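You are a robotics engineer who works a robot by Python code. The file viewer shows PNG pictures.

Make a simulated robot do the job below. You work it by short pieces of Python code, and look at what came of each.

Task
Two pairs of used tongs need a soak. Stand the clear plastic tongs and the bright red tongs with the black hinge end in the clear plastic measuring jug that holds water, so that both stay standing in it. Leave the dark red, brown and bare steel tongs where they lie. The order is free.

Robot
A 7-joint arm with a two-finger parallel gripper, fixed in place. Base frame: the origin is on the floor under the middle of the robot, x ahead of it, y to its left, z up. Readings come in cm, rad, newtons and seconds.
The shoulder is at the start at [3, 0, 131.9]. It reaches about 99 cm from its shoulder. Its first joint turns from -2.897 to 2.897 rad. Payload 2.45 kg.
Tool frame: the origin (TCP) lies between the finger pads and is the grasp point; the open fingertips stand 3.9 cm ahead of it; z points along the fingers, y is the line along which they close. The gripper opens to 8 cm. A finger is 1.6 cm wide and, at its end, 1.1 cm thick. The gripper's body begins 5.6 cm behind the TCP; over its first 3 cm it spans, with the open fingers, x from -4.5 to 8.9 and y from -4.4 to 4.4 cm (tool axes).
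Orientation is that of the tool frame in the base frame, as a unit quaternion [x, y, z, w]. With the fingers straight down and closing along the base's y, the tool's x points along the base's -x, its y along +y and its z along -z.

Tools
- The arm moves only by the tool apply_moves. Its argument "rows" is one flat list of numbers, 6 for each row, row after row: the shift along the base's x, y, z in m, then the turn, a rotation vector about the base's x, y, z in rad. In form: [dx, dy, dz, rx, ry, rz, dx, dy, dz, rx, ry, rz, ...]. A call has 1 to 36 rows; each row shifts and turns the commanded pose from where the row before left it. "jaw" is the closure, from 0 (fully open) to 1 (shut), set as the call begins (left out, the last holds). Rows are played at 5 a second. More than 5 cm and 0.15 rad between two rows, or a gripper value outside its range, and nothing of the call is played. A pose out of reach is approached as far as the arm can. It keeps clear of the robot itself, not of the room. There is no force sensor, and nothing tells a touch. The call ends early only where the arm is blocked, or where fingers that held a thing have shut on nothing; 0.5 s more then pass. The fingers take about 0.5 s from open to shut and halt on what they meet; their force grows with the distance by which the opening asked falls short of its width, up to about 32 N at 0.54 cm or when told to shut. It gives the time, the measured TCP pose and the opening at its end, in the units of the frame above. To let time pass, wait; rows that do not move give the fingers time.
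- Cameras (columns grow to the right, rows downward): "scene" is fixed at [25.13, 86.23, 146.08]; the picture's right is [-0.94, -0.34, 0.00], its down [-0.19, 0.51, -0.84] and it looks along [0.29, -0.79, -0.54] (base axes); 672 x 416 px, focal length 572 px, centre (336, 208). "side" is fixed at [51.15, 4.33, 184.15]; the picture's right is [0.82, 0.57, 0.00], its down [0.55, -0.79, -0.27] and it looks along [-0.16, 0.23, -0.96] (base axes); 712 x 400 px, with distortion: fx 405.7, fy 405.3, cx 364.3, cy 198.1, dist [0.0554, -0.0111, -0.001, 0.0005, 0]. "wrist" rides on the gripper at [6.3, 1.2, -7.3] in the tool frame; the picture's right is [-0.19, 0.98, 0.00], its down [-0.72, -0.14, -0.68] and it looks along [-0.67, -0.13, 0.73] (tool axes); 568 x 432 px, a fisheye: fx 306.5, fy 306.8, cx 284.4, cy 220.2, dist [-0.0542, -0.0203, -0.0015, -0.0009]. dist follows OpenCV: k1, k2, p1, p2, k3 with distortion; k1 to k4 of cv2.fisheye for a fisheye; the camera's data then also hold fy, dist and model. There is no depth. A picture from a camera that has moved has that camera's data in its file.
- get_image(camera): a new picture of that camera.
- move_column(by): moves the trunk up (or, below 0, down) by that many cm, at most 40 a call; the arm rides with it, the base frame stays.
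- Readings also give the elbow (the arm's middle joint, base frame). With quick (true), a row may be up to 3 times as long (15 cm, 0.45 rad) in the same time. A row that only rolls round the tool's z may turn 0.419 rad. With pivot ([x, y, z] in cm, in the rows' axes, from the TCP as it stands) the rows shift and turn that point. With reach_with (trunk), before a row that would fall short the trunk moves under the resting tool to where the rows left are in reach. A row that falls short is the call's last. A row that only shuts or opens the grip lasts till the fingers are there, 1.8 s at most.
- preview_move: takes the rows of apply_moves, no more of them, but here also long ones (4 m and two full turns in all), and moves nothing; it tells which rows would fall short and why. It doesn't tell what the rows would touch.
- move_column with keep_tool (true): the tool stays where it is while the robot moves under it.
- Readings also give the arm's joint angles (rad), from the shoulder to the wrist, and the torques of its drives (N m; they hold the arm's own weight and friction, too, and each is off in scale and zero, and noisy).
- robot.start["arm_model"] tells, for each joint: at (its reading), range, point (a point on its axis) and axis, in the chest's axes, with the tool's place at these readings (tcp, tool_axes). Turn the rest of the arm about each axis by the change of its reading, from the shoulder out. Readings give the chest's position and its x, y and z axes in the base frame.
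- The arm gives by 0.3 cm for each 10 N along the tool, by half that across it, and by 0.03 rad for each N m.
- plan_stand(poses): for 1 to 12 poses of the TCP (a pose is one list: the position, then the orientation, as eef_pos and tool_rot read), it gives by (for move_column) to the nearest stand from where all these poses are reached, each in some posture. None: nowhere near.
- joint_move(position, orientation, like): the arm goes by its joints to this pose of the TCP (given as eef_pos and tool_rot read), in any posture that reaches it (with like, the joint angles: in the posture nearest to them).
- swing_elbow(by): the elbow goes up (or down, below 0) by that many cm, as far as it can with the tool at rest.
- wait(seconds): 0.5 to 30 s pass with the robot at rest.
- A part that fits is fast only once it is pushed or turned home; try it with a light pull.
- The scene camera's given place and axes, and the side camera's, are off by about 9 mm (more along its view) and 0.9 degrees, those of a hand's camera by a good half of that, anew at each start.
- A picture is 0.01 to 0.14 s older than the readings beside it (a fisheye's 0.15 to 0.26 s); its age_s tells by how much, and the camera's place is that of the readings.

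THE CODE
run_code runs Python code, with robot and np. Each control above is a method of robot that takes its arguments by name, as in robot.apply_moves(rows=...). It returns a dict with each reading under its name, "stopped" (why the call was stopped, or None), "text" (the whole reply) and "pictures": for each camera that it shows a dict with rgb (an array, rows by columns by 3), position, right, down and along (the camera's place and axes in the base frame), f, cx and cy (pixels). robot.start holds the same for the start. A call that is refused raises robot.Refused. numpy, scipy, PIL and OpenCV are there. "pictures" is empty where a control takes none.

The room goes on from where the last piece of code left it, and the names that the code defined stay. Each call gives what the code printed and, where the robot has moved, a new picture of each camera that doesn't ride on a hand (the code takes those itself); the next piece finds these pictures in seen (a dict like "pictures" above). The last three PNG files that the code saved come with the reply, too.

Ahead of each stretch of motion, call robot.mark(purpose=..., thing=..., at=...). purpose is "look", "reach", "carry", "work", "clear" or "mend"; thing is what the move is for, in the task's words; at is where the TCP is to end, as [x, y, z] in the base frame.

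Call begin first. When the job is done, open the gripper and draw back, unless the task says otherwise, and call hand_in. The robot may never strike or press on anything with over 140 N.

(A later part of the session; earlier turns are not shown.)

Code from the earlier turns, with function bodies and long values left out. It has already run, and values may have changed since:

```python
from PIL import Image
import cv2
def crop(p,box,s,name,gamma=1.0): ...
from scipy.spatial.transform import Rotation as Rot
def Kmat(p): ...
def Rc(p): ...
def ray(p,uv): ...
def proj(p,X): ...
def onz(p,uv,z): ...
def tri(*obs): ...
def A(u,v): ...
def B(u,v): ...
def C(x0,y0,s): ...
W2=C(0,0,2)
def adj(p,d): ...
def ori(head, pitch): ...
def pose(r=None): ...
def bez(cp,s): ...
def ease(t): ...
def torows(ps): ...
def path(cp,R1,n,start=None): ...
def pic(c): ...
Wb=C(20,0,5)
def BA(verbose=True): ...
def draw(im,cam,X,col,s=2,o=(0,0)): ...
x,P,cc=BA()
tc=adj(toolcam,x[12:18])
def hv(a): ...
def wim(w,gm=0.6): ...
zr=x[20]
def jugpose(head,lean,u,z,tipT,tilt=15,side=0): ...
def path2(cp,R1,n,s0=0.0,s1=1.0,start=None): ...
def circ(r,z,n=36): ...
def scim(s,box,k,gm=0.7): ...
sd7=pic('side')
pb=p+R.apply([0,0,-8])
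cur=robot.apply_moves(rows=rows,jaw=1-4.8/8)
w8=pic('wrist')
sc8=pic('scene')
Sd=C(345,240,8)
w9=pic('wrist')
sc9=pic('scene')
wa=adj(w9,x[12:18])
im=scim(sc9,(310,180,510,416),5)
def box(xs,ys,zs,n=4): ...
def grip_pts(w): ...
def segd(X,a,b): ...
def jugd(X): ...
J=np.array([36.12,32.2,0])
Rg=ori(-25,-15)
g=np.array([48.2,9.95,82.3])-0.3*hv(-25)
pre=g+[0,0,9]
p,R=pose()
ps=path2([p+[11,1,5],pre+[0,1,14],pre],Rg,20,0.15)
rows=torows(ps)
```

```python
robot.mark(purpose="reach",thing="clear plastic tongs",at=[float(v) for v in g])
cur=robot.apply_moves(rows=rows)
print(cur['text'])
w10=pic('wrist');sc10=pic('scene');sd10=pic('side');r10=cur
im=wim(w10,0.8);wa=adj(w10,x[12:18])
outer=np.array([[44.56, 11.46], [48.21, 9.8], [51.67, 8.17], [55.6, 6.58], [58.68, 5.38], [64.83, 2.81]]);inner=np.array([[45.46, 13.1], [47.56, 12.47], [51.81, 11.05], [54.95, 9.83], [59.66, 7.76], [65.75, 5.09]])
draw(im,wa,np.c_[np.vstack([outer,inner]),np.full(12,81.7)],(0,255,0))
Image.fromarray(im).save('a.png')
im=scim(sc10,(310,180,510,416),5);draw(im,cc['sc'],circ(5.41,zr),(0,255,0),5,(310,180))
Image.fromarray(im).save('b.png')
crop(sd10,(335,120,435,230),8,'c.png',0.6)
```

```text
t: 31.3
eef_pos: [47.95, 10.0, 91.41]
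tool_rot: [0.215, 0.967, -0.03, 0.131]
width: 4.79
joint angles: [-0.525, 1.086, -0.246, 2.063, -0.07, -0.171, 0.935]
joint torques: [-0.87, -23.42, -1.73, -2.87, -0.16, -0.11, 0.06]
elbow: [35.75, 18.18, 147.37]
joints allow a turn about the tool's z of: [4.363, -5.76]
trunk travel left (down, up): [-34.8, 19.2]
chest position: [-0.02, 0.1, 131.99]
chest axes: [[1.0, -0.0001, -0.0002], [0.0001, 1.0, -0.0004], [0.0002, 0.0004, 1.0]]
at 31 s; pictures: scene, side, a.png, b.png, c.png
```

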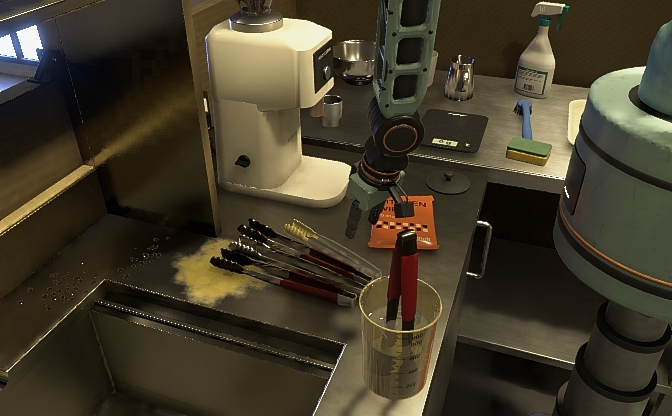

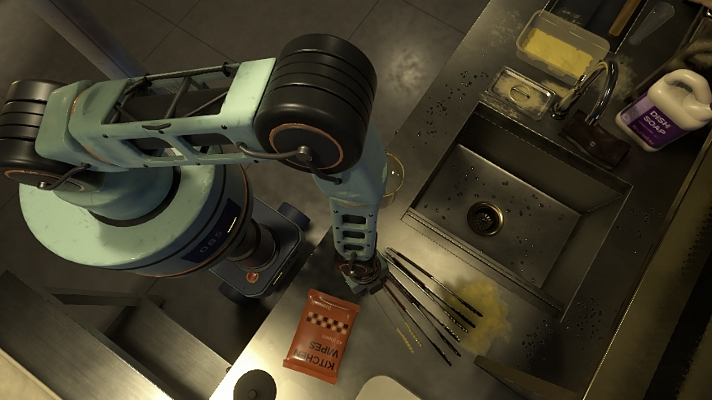

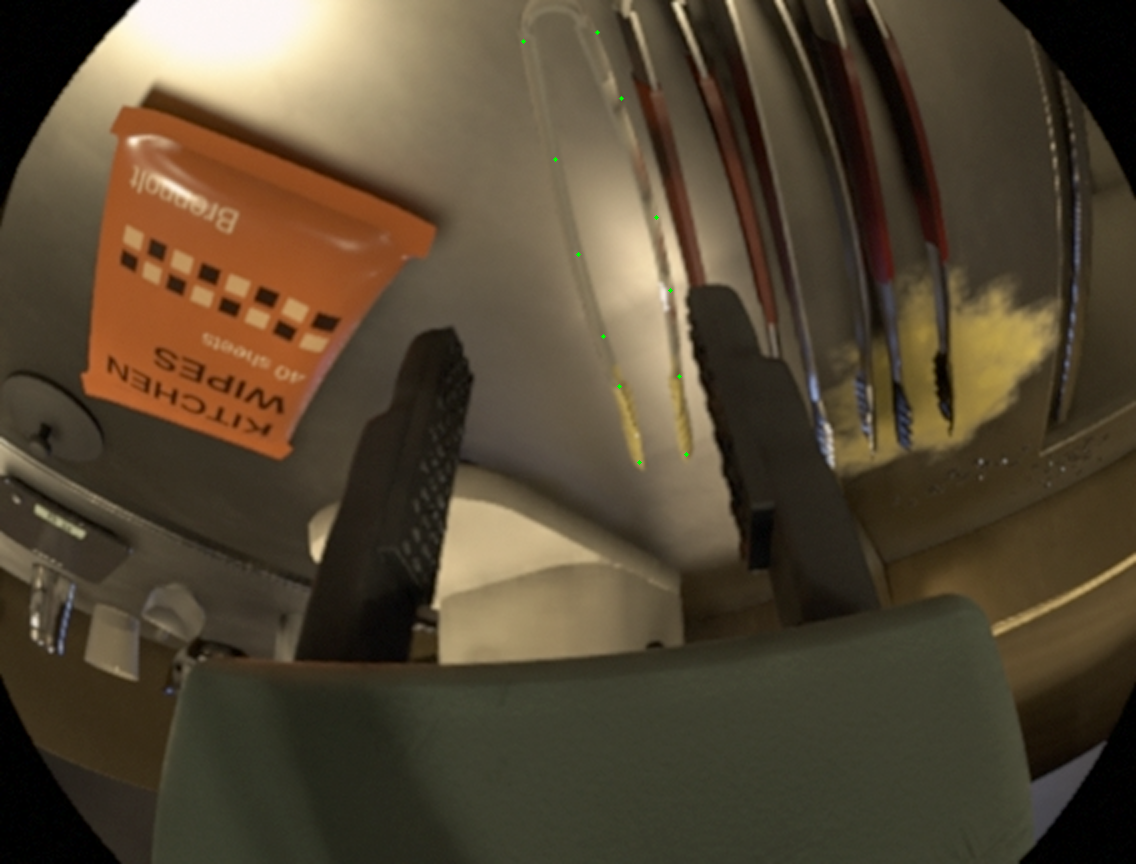

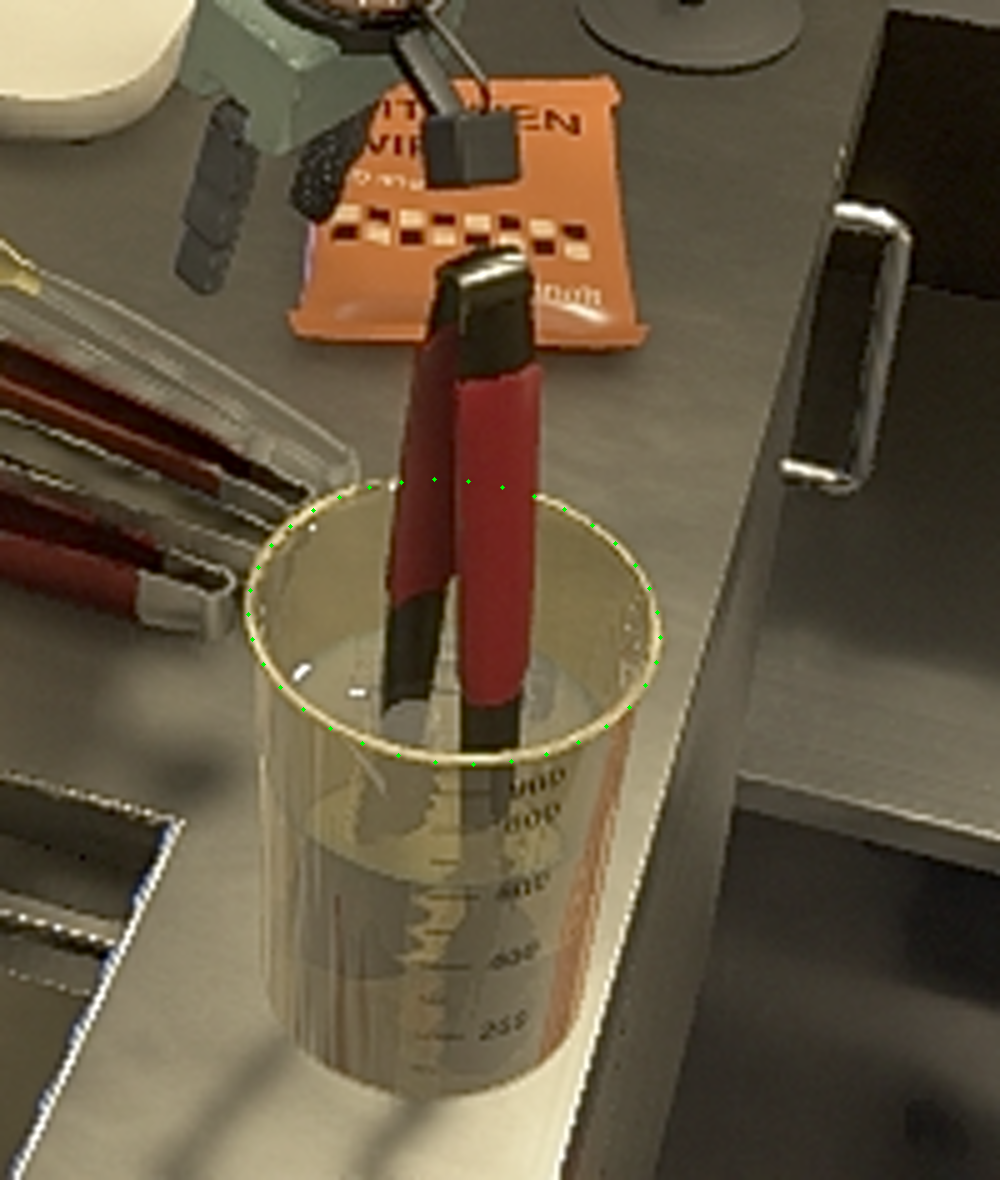

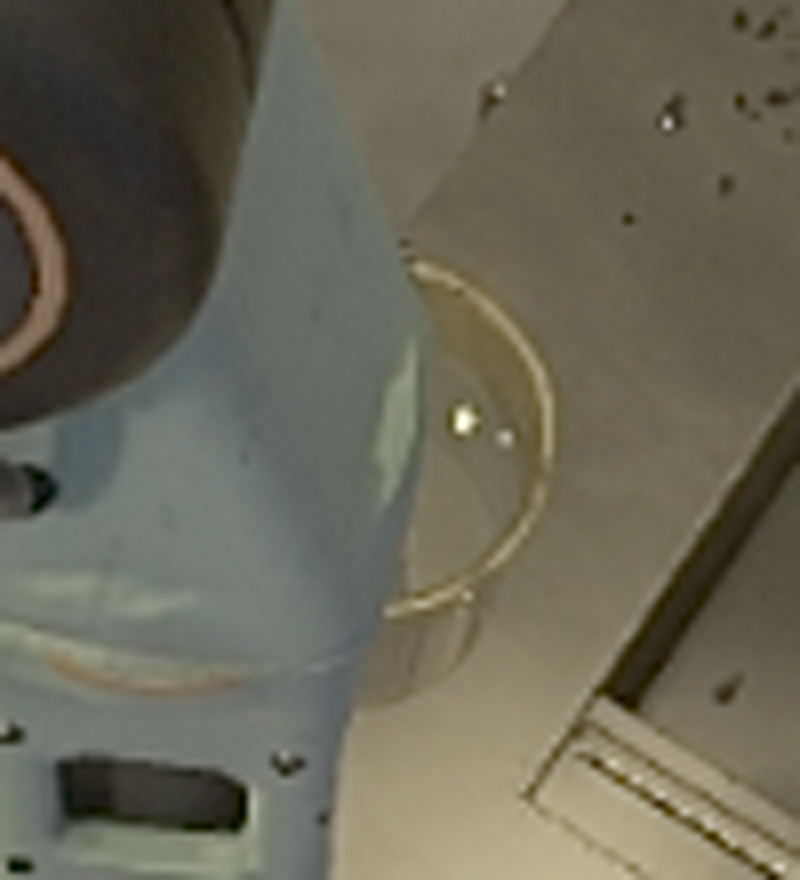

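```python
def rect(w,cam,c,head,z,ur,vr,k,name,gm=0.8,gain=1.0,marks=()):
    us=np.arange(ur[0],ur[1],1/k);vs=np.arange(vr[1],vr[0],-1/k)
    U,V=np.meshgrid(us,vs);X=np.array([c[0],c[1],z])+U.reshape(-1,1)*hv(head)+V.reshape(-1,1)*hv(head+90)
    uv=proj(cam,X).astype(np.float32).reshape(*U.shape,2)
    im=cv2.remap(((w['rgb']/255.*gain).clip(0,1)**gm*255).astype(np.uint8),uv[...,0],uv[...,1],cv2.INTER_CUBIC)
    for u in range(int(np.ceil(ur[0])),int(ur[1])+1):
        for v in range(int(np.ceil(vr[0])),int(vr[1])+1):
            cv2.circle(im,(int((u-ur[0])*k),int((vr[1]-v)*k)),4 if u==v==0 else 1,(0,255,0),-1)
    Image.fromarray(im).save(name)
rect(w10,wa,[48.2,9.95],-25,81.7,(-6,6),(-2,5),100,'a.png',1,1.3)
rect(w10,wa,[48.2,9.95],-25,81.0,(-6,20),(-3,6),50,'b.png',1,1.3)
print(tri((wa,W2(655,90)),(cc['w1'],Wb(306,55))))
print(tri((wa,W2(552,8)),(cc['sc'],A(884,330))))
```

```text
(array([47.95, 13.35, 81.56]), [0.03498392623631405, 0.034983926236322176])
(array([44.07, 12.66, 81.87]), [0.08042380397952165, 0.08042380397952761])
at 31 s; pictures: a.png, b.png
```

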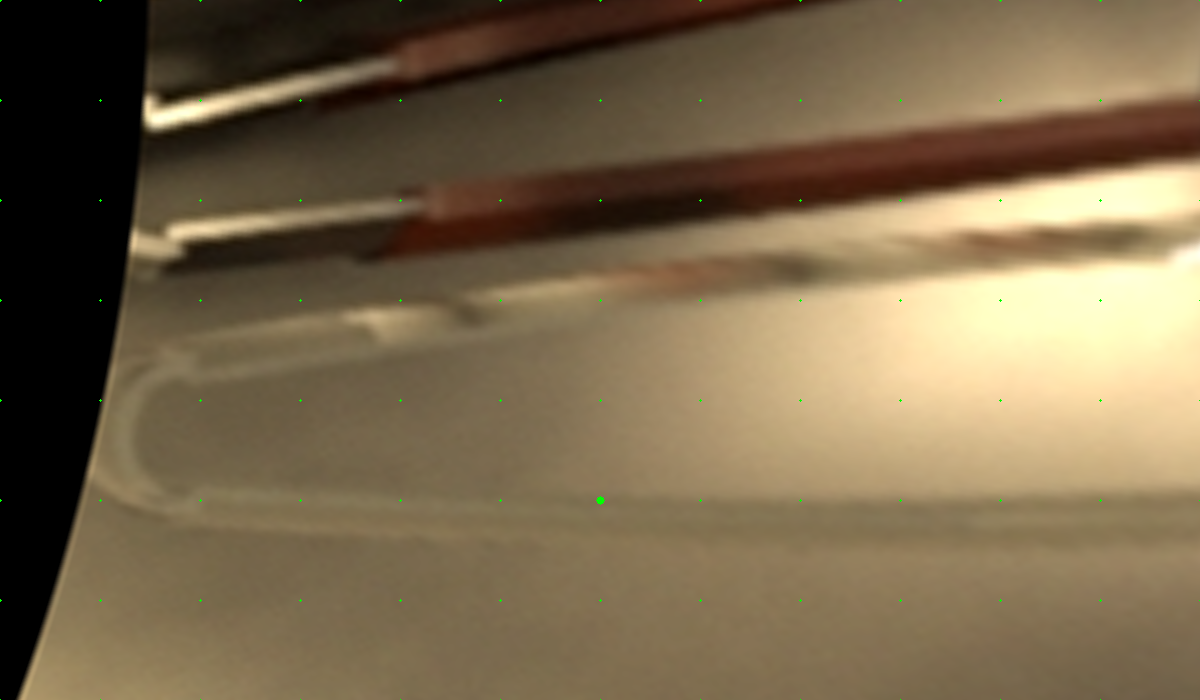

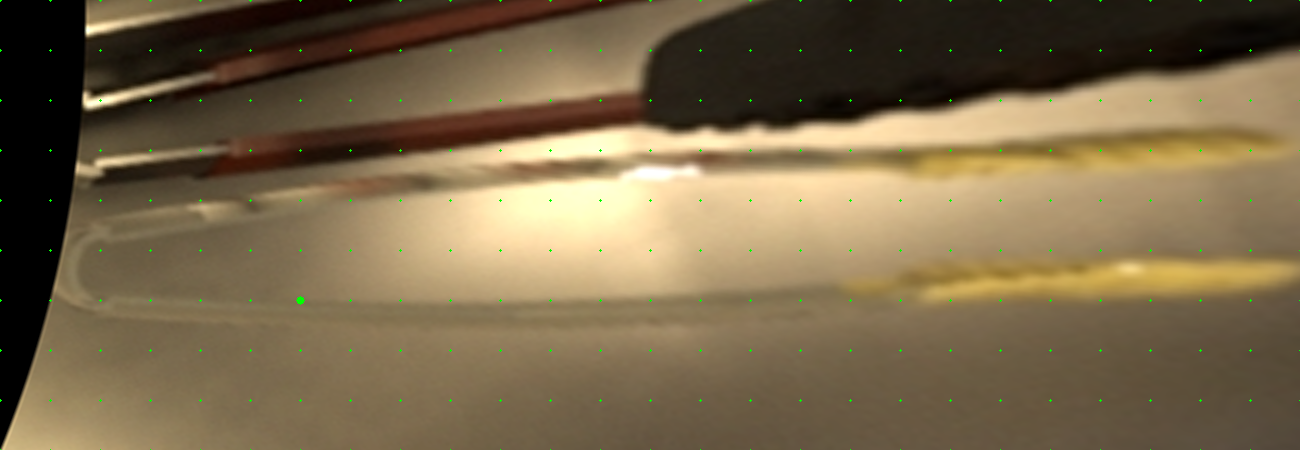

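```python
c0=np.array([48.2,9.95,0])
g=c0+0.1*hv(-25)-0.27*hv(65)+[0,0,82.25]
pre=g+[0,0,2.5]
robot.mark(purpose="reach",thing="clear plastic tongs",at=[float(v) for v in g])
cur=robot.apply_moves(rows=torows(path([pre],Rg,6)),jaw=1-1.25/8)
print(cur['text'],pre)
w11=pic('wrist');sc11=pic('scene');r11=cur
im=wim(w11,0.7);wa=adj(w11,x[12:18])
Image.fromarray(im).save('a.png')
rect(w11,wa,[48.2,9.95],-25,81.7,(-6,6),(-2,5),100,'b.png',1,1.3)
p,R=pose()
for X in [p,wa['position']]: print((X-c0)@hv(-25),(X-c0)@hv(65),X[2])
print(tc['position'])
crop(sc11,(320,220,410,300),10,'c.png',0.7)
```

```text
n 6 max step 0.0161 0.002
t: 33.0
eef_pos: [48.33, 9.67, 84.67]
tool_rot: [0.216, 0.968, -0.026, 0.128]
width: 1.21
joint angles: [-0.499, 1.25, -0.222, 1.95, -0.049, -0.222, 0.934]
joint torques: [-1.68, -24.69, -1.86, -1.96, -0.2, -0.23, 0.12]
elbow: [38.29, 18.28, 141.07]
joints allow a turn about the tool's z of: [4.363, -5.061]
trunk travel left (down, up): [-34.8, 19.2]
chest position: [-0.01, 0.06, 131.99]
chest axes: [[1.0, -0.0001, -0.0003], [0.0001, 1.0, -0.0002], [0.0003, 0.0002, 1.0]] [48.18  9.66 84.75]
0.23615312560215596 -0.1988258063439724 84.67
-8.834263585766212 1.1112483617741662 90.43725072183764
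[ 6.95  1.2  -7.82]
at 33 s; pictures: scene, side, a.png, b.png, c.png
```

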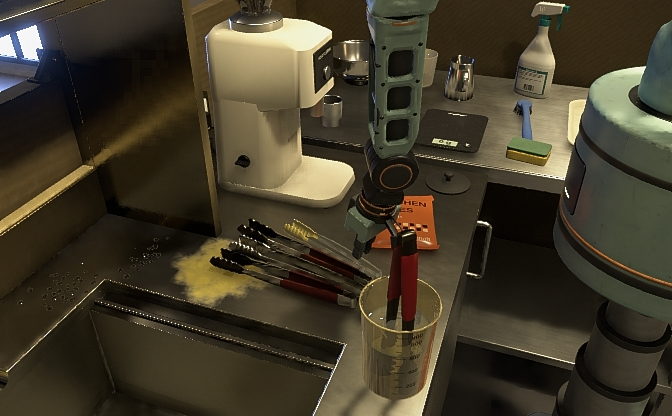

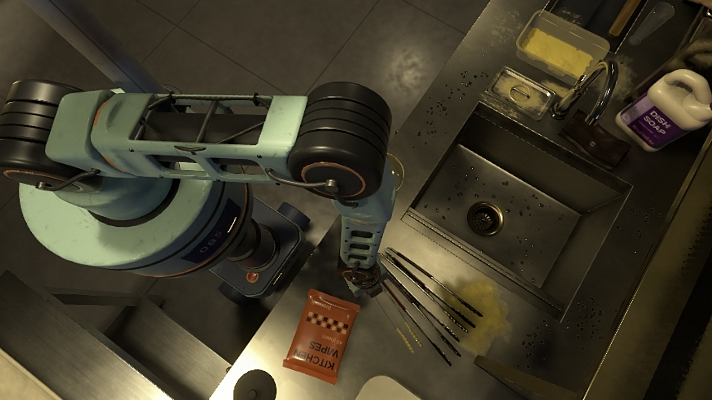

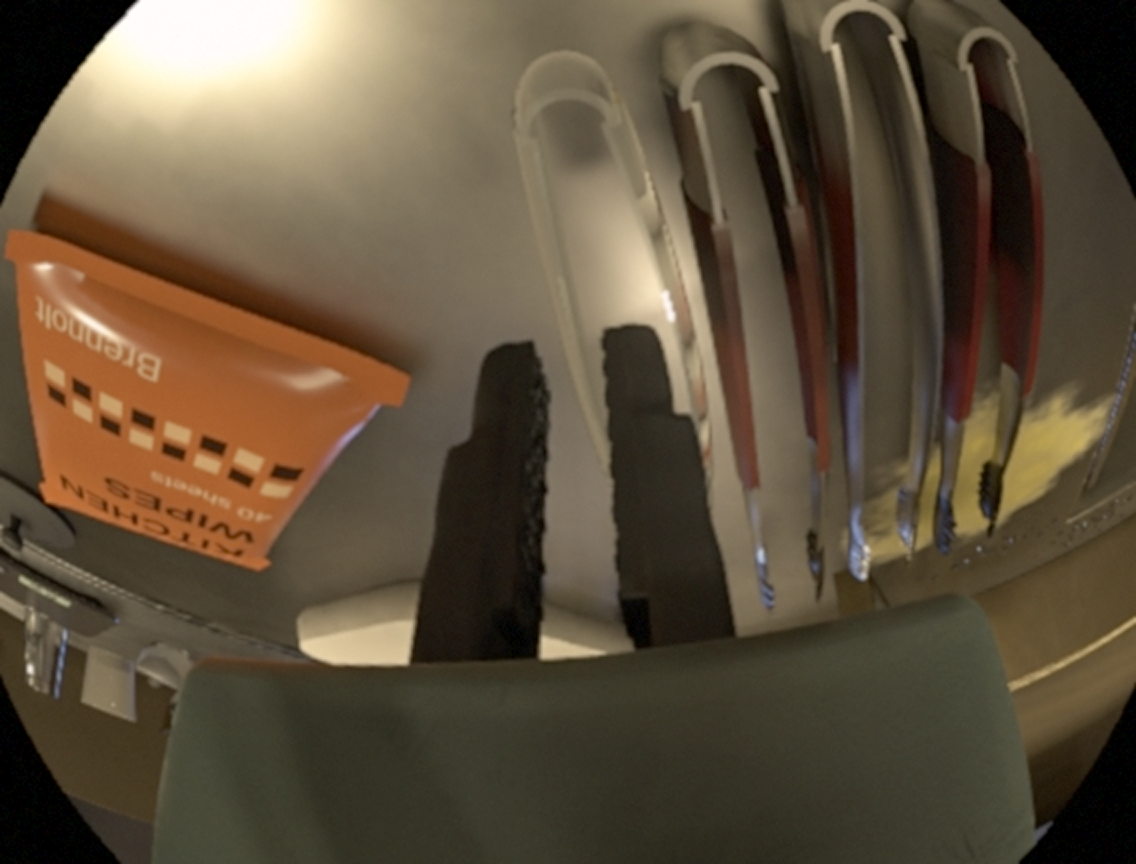

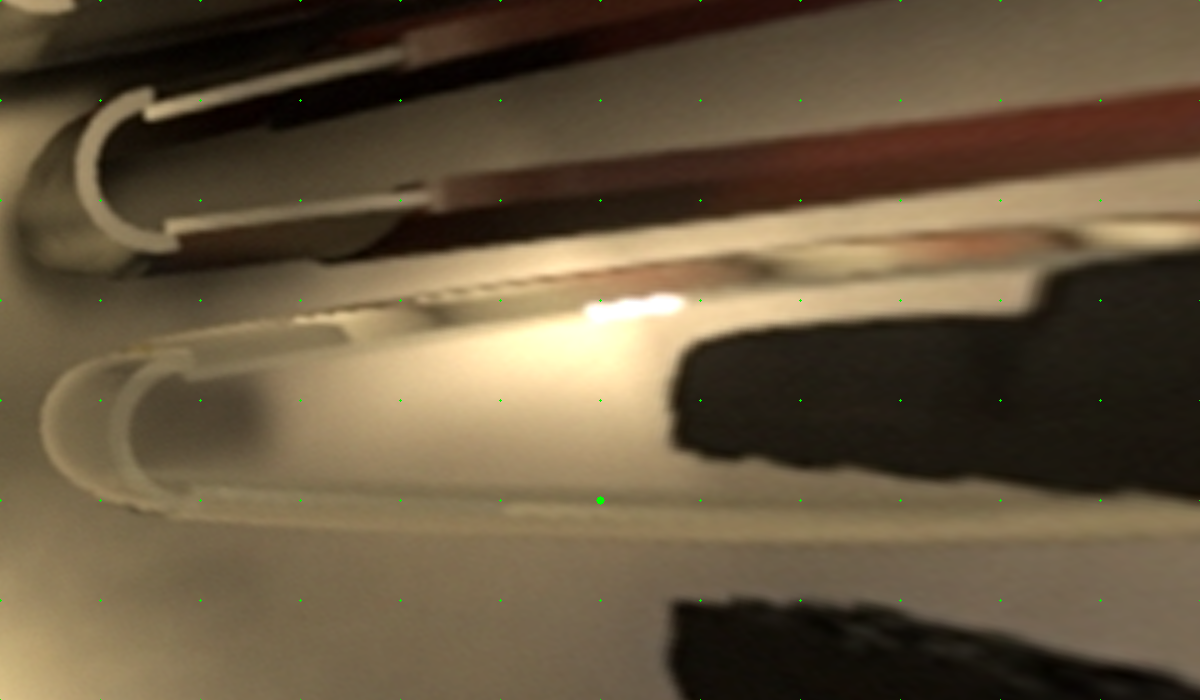

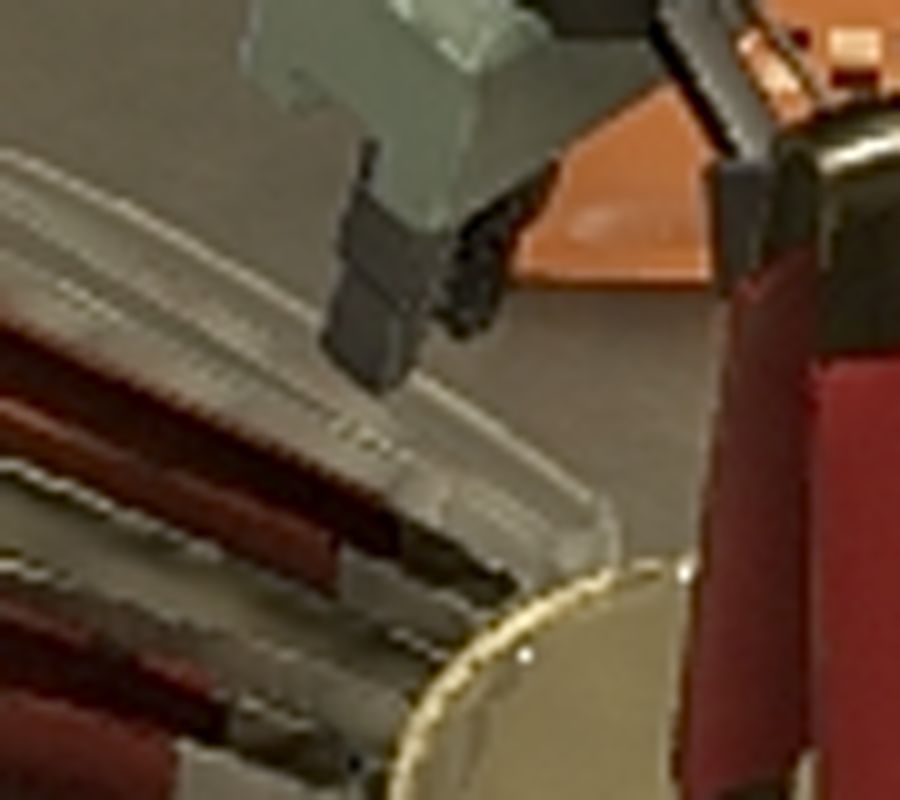

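```python
d=-0.12*hv(65)+np.array([0,0,-2.5])
p,R=pose()
cur=robot.apply_moves(rows=torows(path([p+d*[1,1,0.4],p+d],R,5)))
print(cur['text'])
w12=pic('wrist');sc12=pic('scene');r12=cur
im=wim(w12,0.7);wa=adj(w12,x[12:18])
Image.fromarray(im).save('a.png')
rect(w12,wa,[48.2,9.95],-25,81.7,(-6,6),(-2,5),100,'b.png',1,1.3)
crop(sc12,(320,220,410,300),10,'c.png',0.7)
```

```text
n 5 max step 0.0074 0.0
t: 34.2
eef_pos: [48.2, 9.72, 82.08]
tool_rot: [0.216, 0.968, -0.027, 0.128]
width: 1.21
joint angles: [-0.496, 1.311, -0.218, 1.906, -0.038, -0.237, 0.932]
joint torques: [-1.03, -25.07, -1.01, -1.85, -0.07, -0.19, 0.03]
elbow: [38.76, 18.5, 138.55]
joints allow a turn about the tool's z of: [4.363, -5.76]
trunk travel left (down, up): [-34.8, 19.2]
chest position: [0.0, 0.07, 131.99]
chest axes: [[1.0, -0.0001, -0.0004], [0.0001, 1.0, -0.0002], [0.0004, 0.0002, 1.0]]
at 34 s; pictures: scene, side, a.png, b.png, c.png
```

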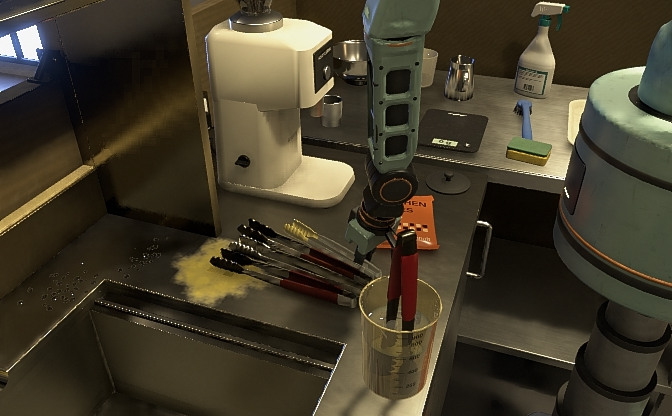

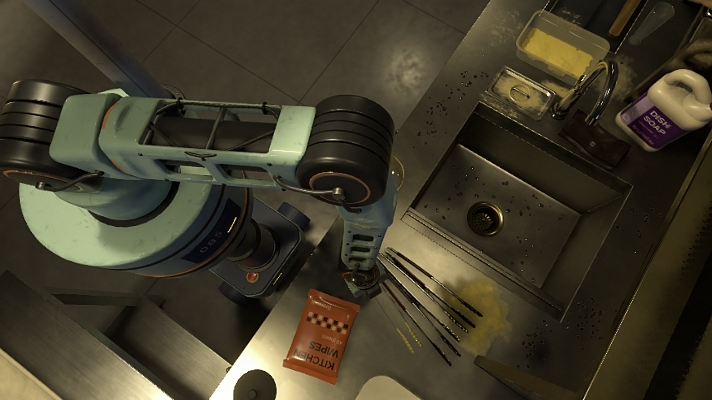

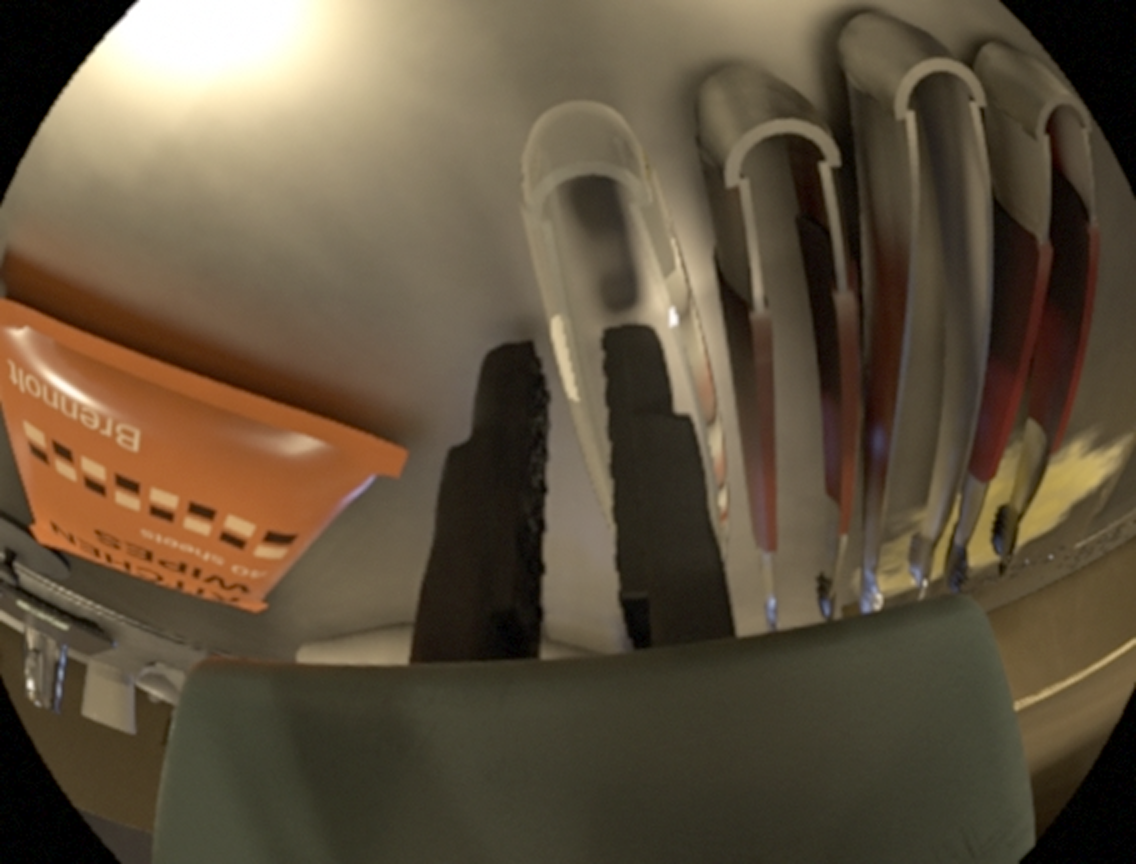

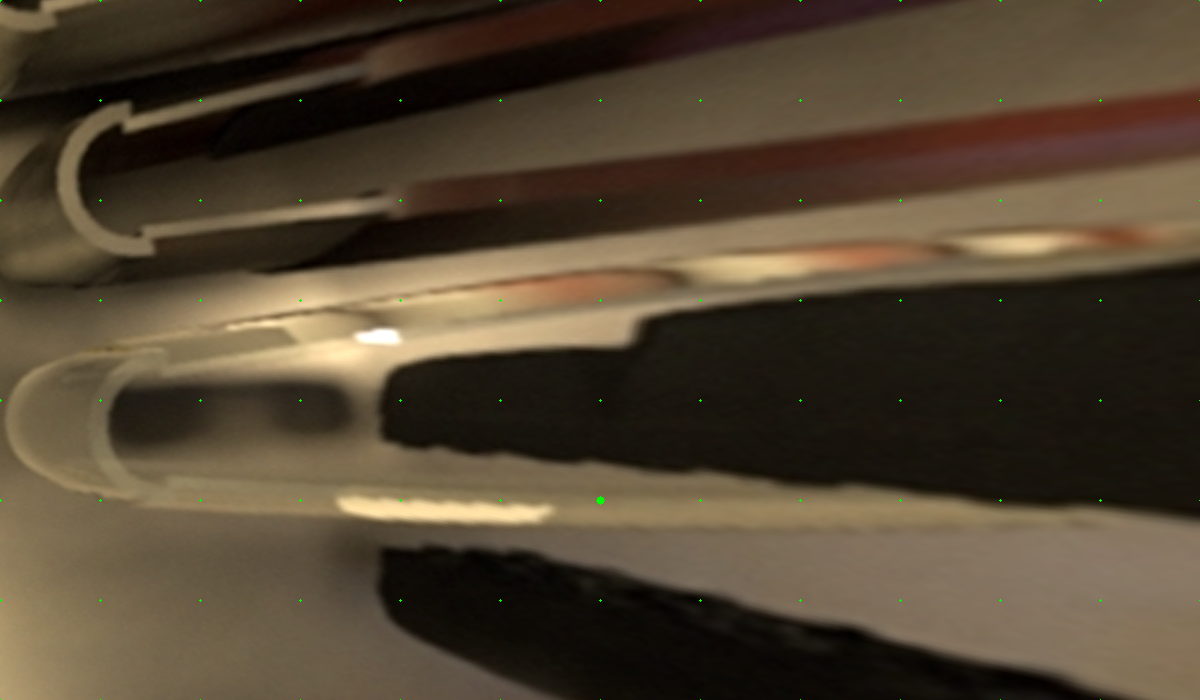

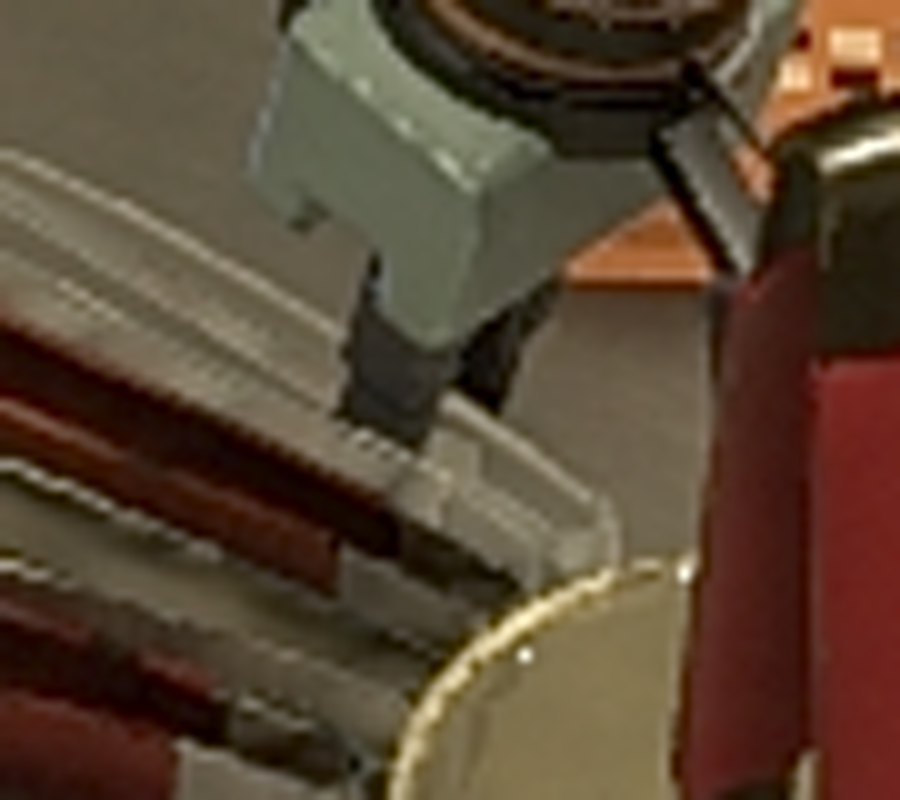

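```python
cur=robot.apply_moves(rows=[0.]*6,jaw=1)
print(cur['text'])
w13=pic('wrist');sc13=pic('scene');sd13=pic('side');r13=cur
im=wim(w13,0.7);wa=adj(w13,x[12:18])
Image.fromarray(im).save('a.png')
Image.fromarray(np.hstack([scim(sd7,(365,280,455,370),6),scim(sd13,(365,280,455,370),6)])).save('b.png')
w9a=adj(w9,x[12:18]);S5=C(310,180,5)
for n,a,b in [('hinge top',(555,218),(485,262)),('near arm grip end +x',(671,386),(463,697)),('near arm grip end -x',(640,380),(522,690)),('far arm grip end +x',(595,488),(390,607)),('far arm grip end -x',(560,455),(450,578)),('near grip start +x',(652,310),(458,380)),('far grip start +x',(585,348),(425,345))]:
    X,e=tri((w9a,W2(*a)),(cc['sc'],S5(*b)));print(n,X,X[:2]-J[:2],round(e[0],2))
rect(w9,w9a,J,0,89.5,(-7,7),(-7,7),60,'c.png',0.8)
for q in [(485,335),(466,450),(520,545),(615,567),(710,520),(670,285)]: print(onz(w9a,W2(*q),zr)-J)
```

```text
t: 35.0
eef_pos: [48.16, 9.7, 82.08]
tool_rot: [0.216, 0.968, -0.027, 0.127]
width: 0.5
joint angles: [-0.496, 1.311, -0.218, 1.906, -0.038, -0.237, 0.932]
joint torques: [-0.74, -25.29, -0.91, -1.79, -0.14, -0.04, -0.05]
elbow: [38.51, 18.16, 138.93]
joints allow a turn about the tool's z of: [4.363, -5.76]
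trunk travel left (down, up): [-34.8, 19.2]
chest position: [0.0, 0.06, 131.99]
chest axes: [[1.0, -0.0001, -0.0003], [0.0001, 1.0, -0.0001], [0.0003, 0.0001, 1.0]]
hinge top [ 35.9   32.42 106.19] [-0.22  0.22] 0.04
near arm grip end +x [35.07 34.39 93.86] [-1.05  2.19] 0.17
near arm grip end -x [34.17 33.07 93.  ] [-1.95  0.87] 0.24
far arm grip end +x [38.24 31.54 93.37] [ 2.12 -0.66] 0.27
far arm grip end -x [37.02 30.22 93.6 ] [ 0.9  -1.98] 0.36
near grip start +x [ 36.21  33.82 103.43] [0.09 1.62] 0.14
far grip start +x [ 37.19  32.59 103.44] [1.07 0.39] 0.05
[-3.1  -4.66 94.45]
[ 1.24 -5.04 94.45]
[ 4.5  -2.91 94.45]
[ 5.14  0.31 94.45]
[ 3.57  3.42 94.45]
[-4.92  2.16 94.45]
at 35 s; pictures: scene, side, a.png, b.png, c.png
```

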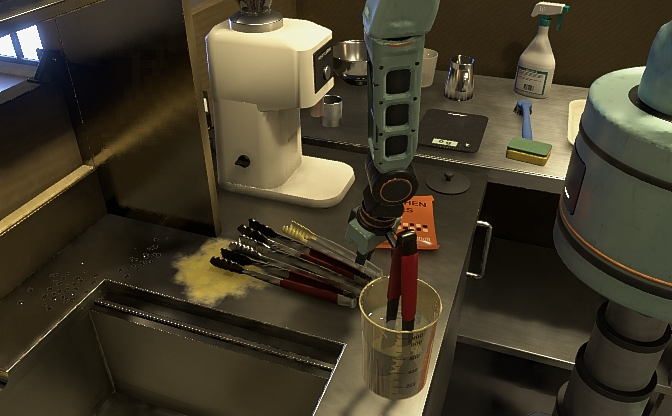

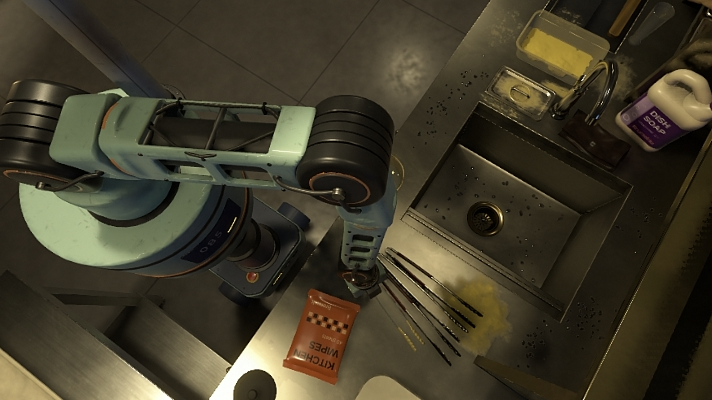

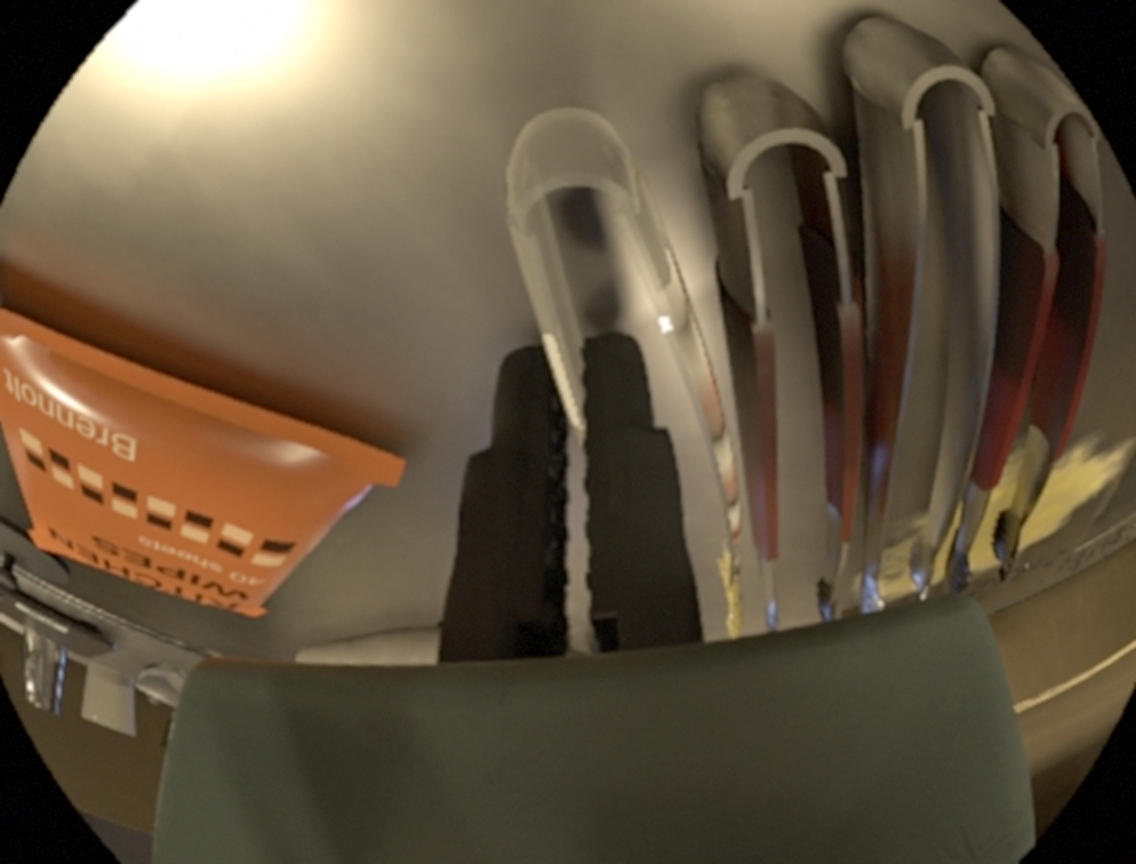

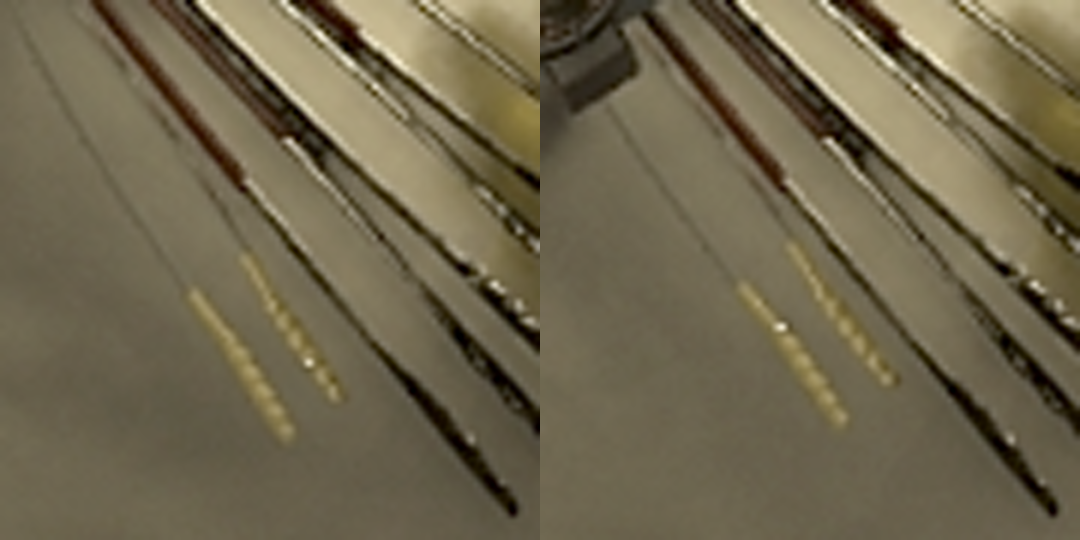

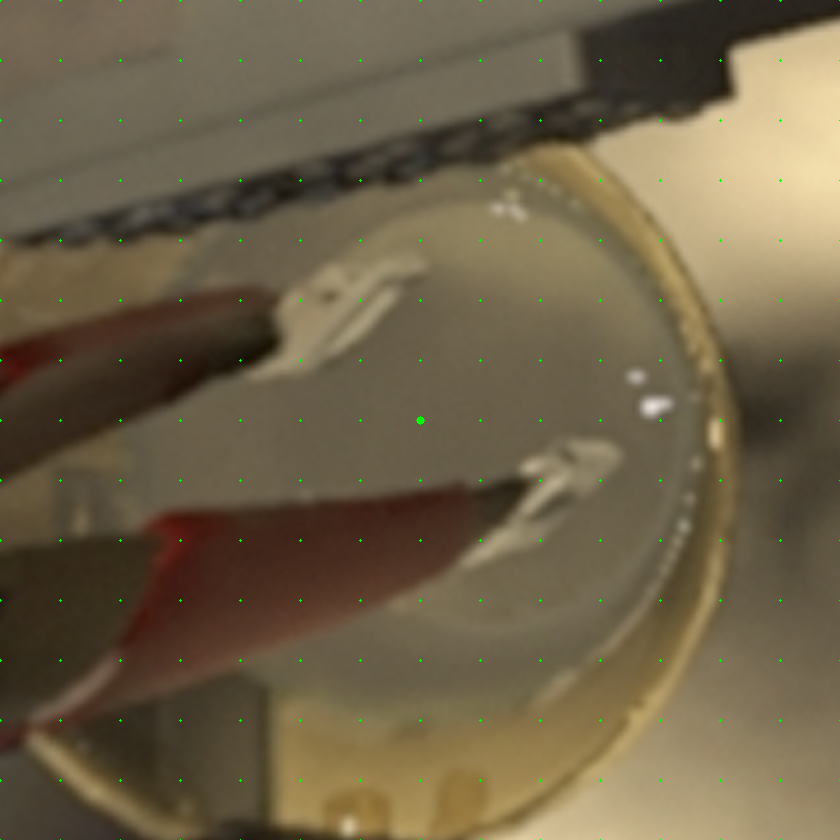

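```python
p,R=pose();Se=C(365,280,6)
t1=onz(cc['sd'],Se(305,426),81.1);t2=onz(cc['sd'],Se(356,386),81.1)
hc=onz(wa,W2(572,178),81.7);hc[2]=80.85
tipC=R.inv().apply((t1+t2)/2+0.2*hv(-21)-p);hinC=R.inv().apply(hc-p)
print(t1,t2,hc,tipC,hinC,np.linalg.norm(tipC-hinC))
J=np.array([36.05,32.15,0])
HC=-43;wv=hv(HC-90)
def cpose(lean,wrim,z,a=0):
    up=np.cos(np.radians(lean))*np.array([0,0,1.])+np.sin(np.radians(lean))*wv
    Rb=ori(HC,75);v=Rb.apply(hinC-tipC);v/=np.linalg.norm(v)
    ax=np.cross(v,up);Rj=Rot.from_rotvec(ax/np.linalg.norm(ax)*np.arccos(v@up))*Rb
    t=J+[0,0,zr]+wrim*wv+a*hv(HC)+up*(z-zr)/up[2]
    return t-Rj.apply(tipC),Rj
pj,Rj=cpose(15,3.15,zr+3);pe,Re=cpose(15,3.25,80.8)
ps=path2([p+[0,0,20],pj+[3,-11,3],pj],Rj,24,0.15)
for q,r in ps+[(pe,Re)]:
    T=q+r.apply(np.linspace(tipC,hinC,20));X=q+r.apply(grip_pts(1.25))
    print(q,T[0],'tongs-red',segd(T,[35.9,32.4,106],[36.1,32.3,80]).min().round(1),'grip-red',segd(X,[35.9,32.4,106],[36.1,32.3,80]).min().round(1),'jug',jugd(T).min().round(1),jugd(X).min().round(1))
rows=torows(ps)
print(robot.preview_move(rows=torows(ps+[(pe,Re),(pe+Re.apply([0,0,-8]),Re)]))['text'])
```

```text
[65.17  3.56 81.1 ] [66.07  5.95 81.1 ] [43.99 12.57 80.85] [-17.25   2.95   5.62] [ 5.15  0.82 -0.1 ] 23.205965303458672
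[48.16  9.7  82.08] [65.81  4.68 81.1 ] tongs-red 21.3 grip-red 15.3 jug 15.5 6.4
[48.16  9.7  82.38] [65.81  4.68 81.4 ] tongs-red 21.3 grip-red 15.3 jug 15.5 6.2
[48.14  9.7  83.26] [65.79  4.69 82.28] tongs-red 21.3 grip-red 15.3 jug 15.5 5.8
[48.08  9.72 84.63] [65.73  4.7  83.65] tongs-red 21.2 grip-red 15.3 jug 15.5 5.4
[47.92  9.76 86.45] [65.57  4.74 85.44] tongs-red 21.1 grip-red 15.2 jug 14.4 5.3
[47.63  9.83 88.63] [65.26  4.81 87.29] tongs-red 21.0 grip-red 15.2 jug 13.0 5.7
[47.16  9.96 91.09] [64.72  4.93 89.08] tongs-red 20.6 grip-red 15.3 jug 11.7 6.0
[46.49 10.17 93.75] [63.92  5.16 90.79] tongs-red 20.2 grip-red 15.3 jug 10.7 7.0
[45.6  10.46 96.52] [62.81  5.52 92.37] tongs-red 19.6 grip-red 15.4 jug 10.3 9.2
[44.51 10.85 99.32] [61.37  6.08 93.79] tongs-red 19.0 grip-red 15.2 jug 10.7 12.1
[ 43.23  11.36 102.06] [59.59  6.86 95.02] tongs-red 18.3 grip-red 15.2 jug 12.0 12.7
[ 41.8   12.   104.67] [57.49  7.89 96.04] tongs-red 17.5 grip-red 16.0 jug 13.8 13.1
[ 40.28  12.77 107.06] [55.14  9.2  96.85] tongs-red 16.9 grip-red 17.3 jug 15.0 14.1
[ 38.72  13.67 109.19] [52.58 10.77 97.47] tongs-red 16.9 grip-red 16.4 jug 15.3 15.2
[ 37.19  14.68 111.  ] [49.9  12.59 97.9 ] tongs-red 16.7 grip-red 15.5 jug 14.6 16.1
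[ 35.75  15.8  112.48] [47.21 14.6  98.16] tongs-red 15.9 grip-red 14.9 jug 12.9 17.1
[ 34.43  16.99 113.6 ] [44.58 16.77 98.29] tongs-red 14.6 grip-red 14.4 jug 10.5 18.0
[ 33.29  18.23 114.4 ] [42.11 19.   98.3 ] tongs-red 13.0 grip-red 13.7 jug 7.7 18.7
[ 32.33  19.47 114.88] [39.87 21.22 98.22] tongs-red 11.2 grip-red 13.2 jug 5.4 19.3
[ 31.57  20.67 115.12] [37.93 23.34 98.08] tongs-red 9.2 grip-red 12.6 jug 4.0 19.7
[ 31.    21.77 115.16] [36.3  25.26 97.91] tongs-red 7.1 grip-red 12.2 jug 3.4 19.6
[ 30.6   22.71 115.08] [35.03 26.9  97.74] tongs-red 5.5 grip-red 11.7 jug 3.0 18.8
[ 30.34  23.45 114.95] [34.11 28.16 97.59] tongs-red 4.6 grip-red 11.4 jug 2.9 18.2
[ 30.19  23.92 114.84] [33.55 28.97 97.49] tongs-red 4.2 grip-red 11.1 jug 2.8 17.8
[ 30.15  24.09 114.79] [33.35 29.26 97.45] tongs-red 4.1 grip-red 11.1 jug 2.8 17.6
[33.12 27.28 98.14] [36.33 32.45 80.8 ] tongs-red 0.1 grip-red 3.4 jug 0.0 1.1
n 24 max step 0.0307 0.116
n 26 max step 0.1722 0.116
every row is in reach
at 35 s; pictures: scene, side
```

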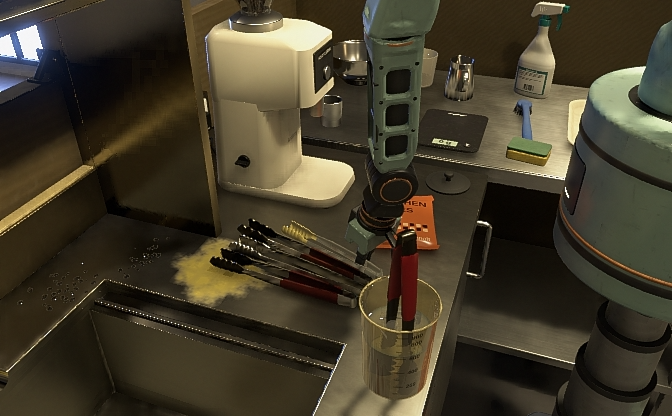

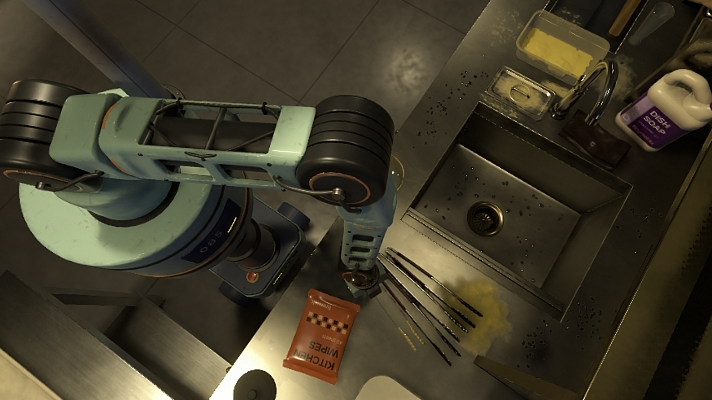

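```python
robot.mark(purpose="carry",thing="clear plastic tongs",at=[float(v) for v in pe])
cur=robot.apply_moves(rows=rows)
print(cur['text'])
w14=pic('wrist');sc14=pic('scene');sd14=pic('side');r14=cur
p13,R13=pose(r13);tC=R13.inv().apply(np.array([t1,t2])-p13)
def show(w,s,d):
    p,R=pose();M=np.vstack([p+R.apply(tC),p+R.apply(hinC)])
    im=wim(w,0.8);wa=adj(w,x[12:18])
    draw(im,wa,circ(5.41,zr),(0,255,0));draw(im,wa,M,(255,0,255))
    Image.fromarray(im).save('a.png')
    im=scim(s,(320,60,520,416),3);draw(im,cc['sc'],M,(255,0,255),3,(320,60));draw(im,cc['sc'],circ(5.41,zr,12),(0,255,0),3,(320,60))
    Image.fromarray(im).save('b.png')
    im=scim(d,(315,120,435,230),8);draw(im,cc['sd'],M,(255,0,255),8,(315,120));draw(im,cc['sd'],circ(5.41,zr),(0,255,0),8,(315,120))
    Image.fromarray(im).save('c.png')
show(w14,sc14,sd14)
```

```text
t: 40.2
eef_pos: [30.15, 24.06, 114.94]
tool_rot: [0.237, 0.753, 0.286, -0.543]
width: 0.41
joint angles: [0.515, 1.148, 0.888, 2.159, 0.372, 0.909, 0.579]
joint torques: [-0.87, -19.83, 9.31, -0.96, 0.55, 0.97, -0.01]
elbow: [37.68, -16.11, 146.2]
joints allow a turn about the tool's z of: [2.967, -4.712]
trunk travel left (down, up): [-34.8, 19.2]
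chest position: [-0.0, 0.09, 131.88]
chest axes: [[1.0, -0.0001, -0.0002], [0.0001, 1.0, 0.0001], [0.0002, -0.0001, 1.0]]
at 40 s; pictures: scene, side, a.png, b.png, c.png
```

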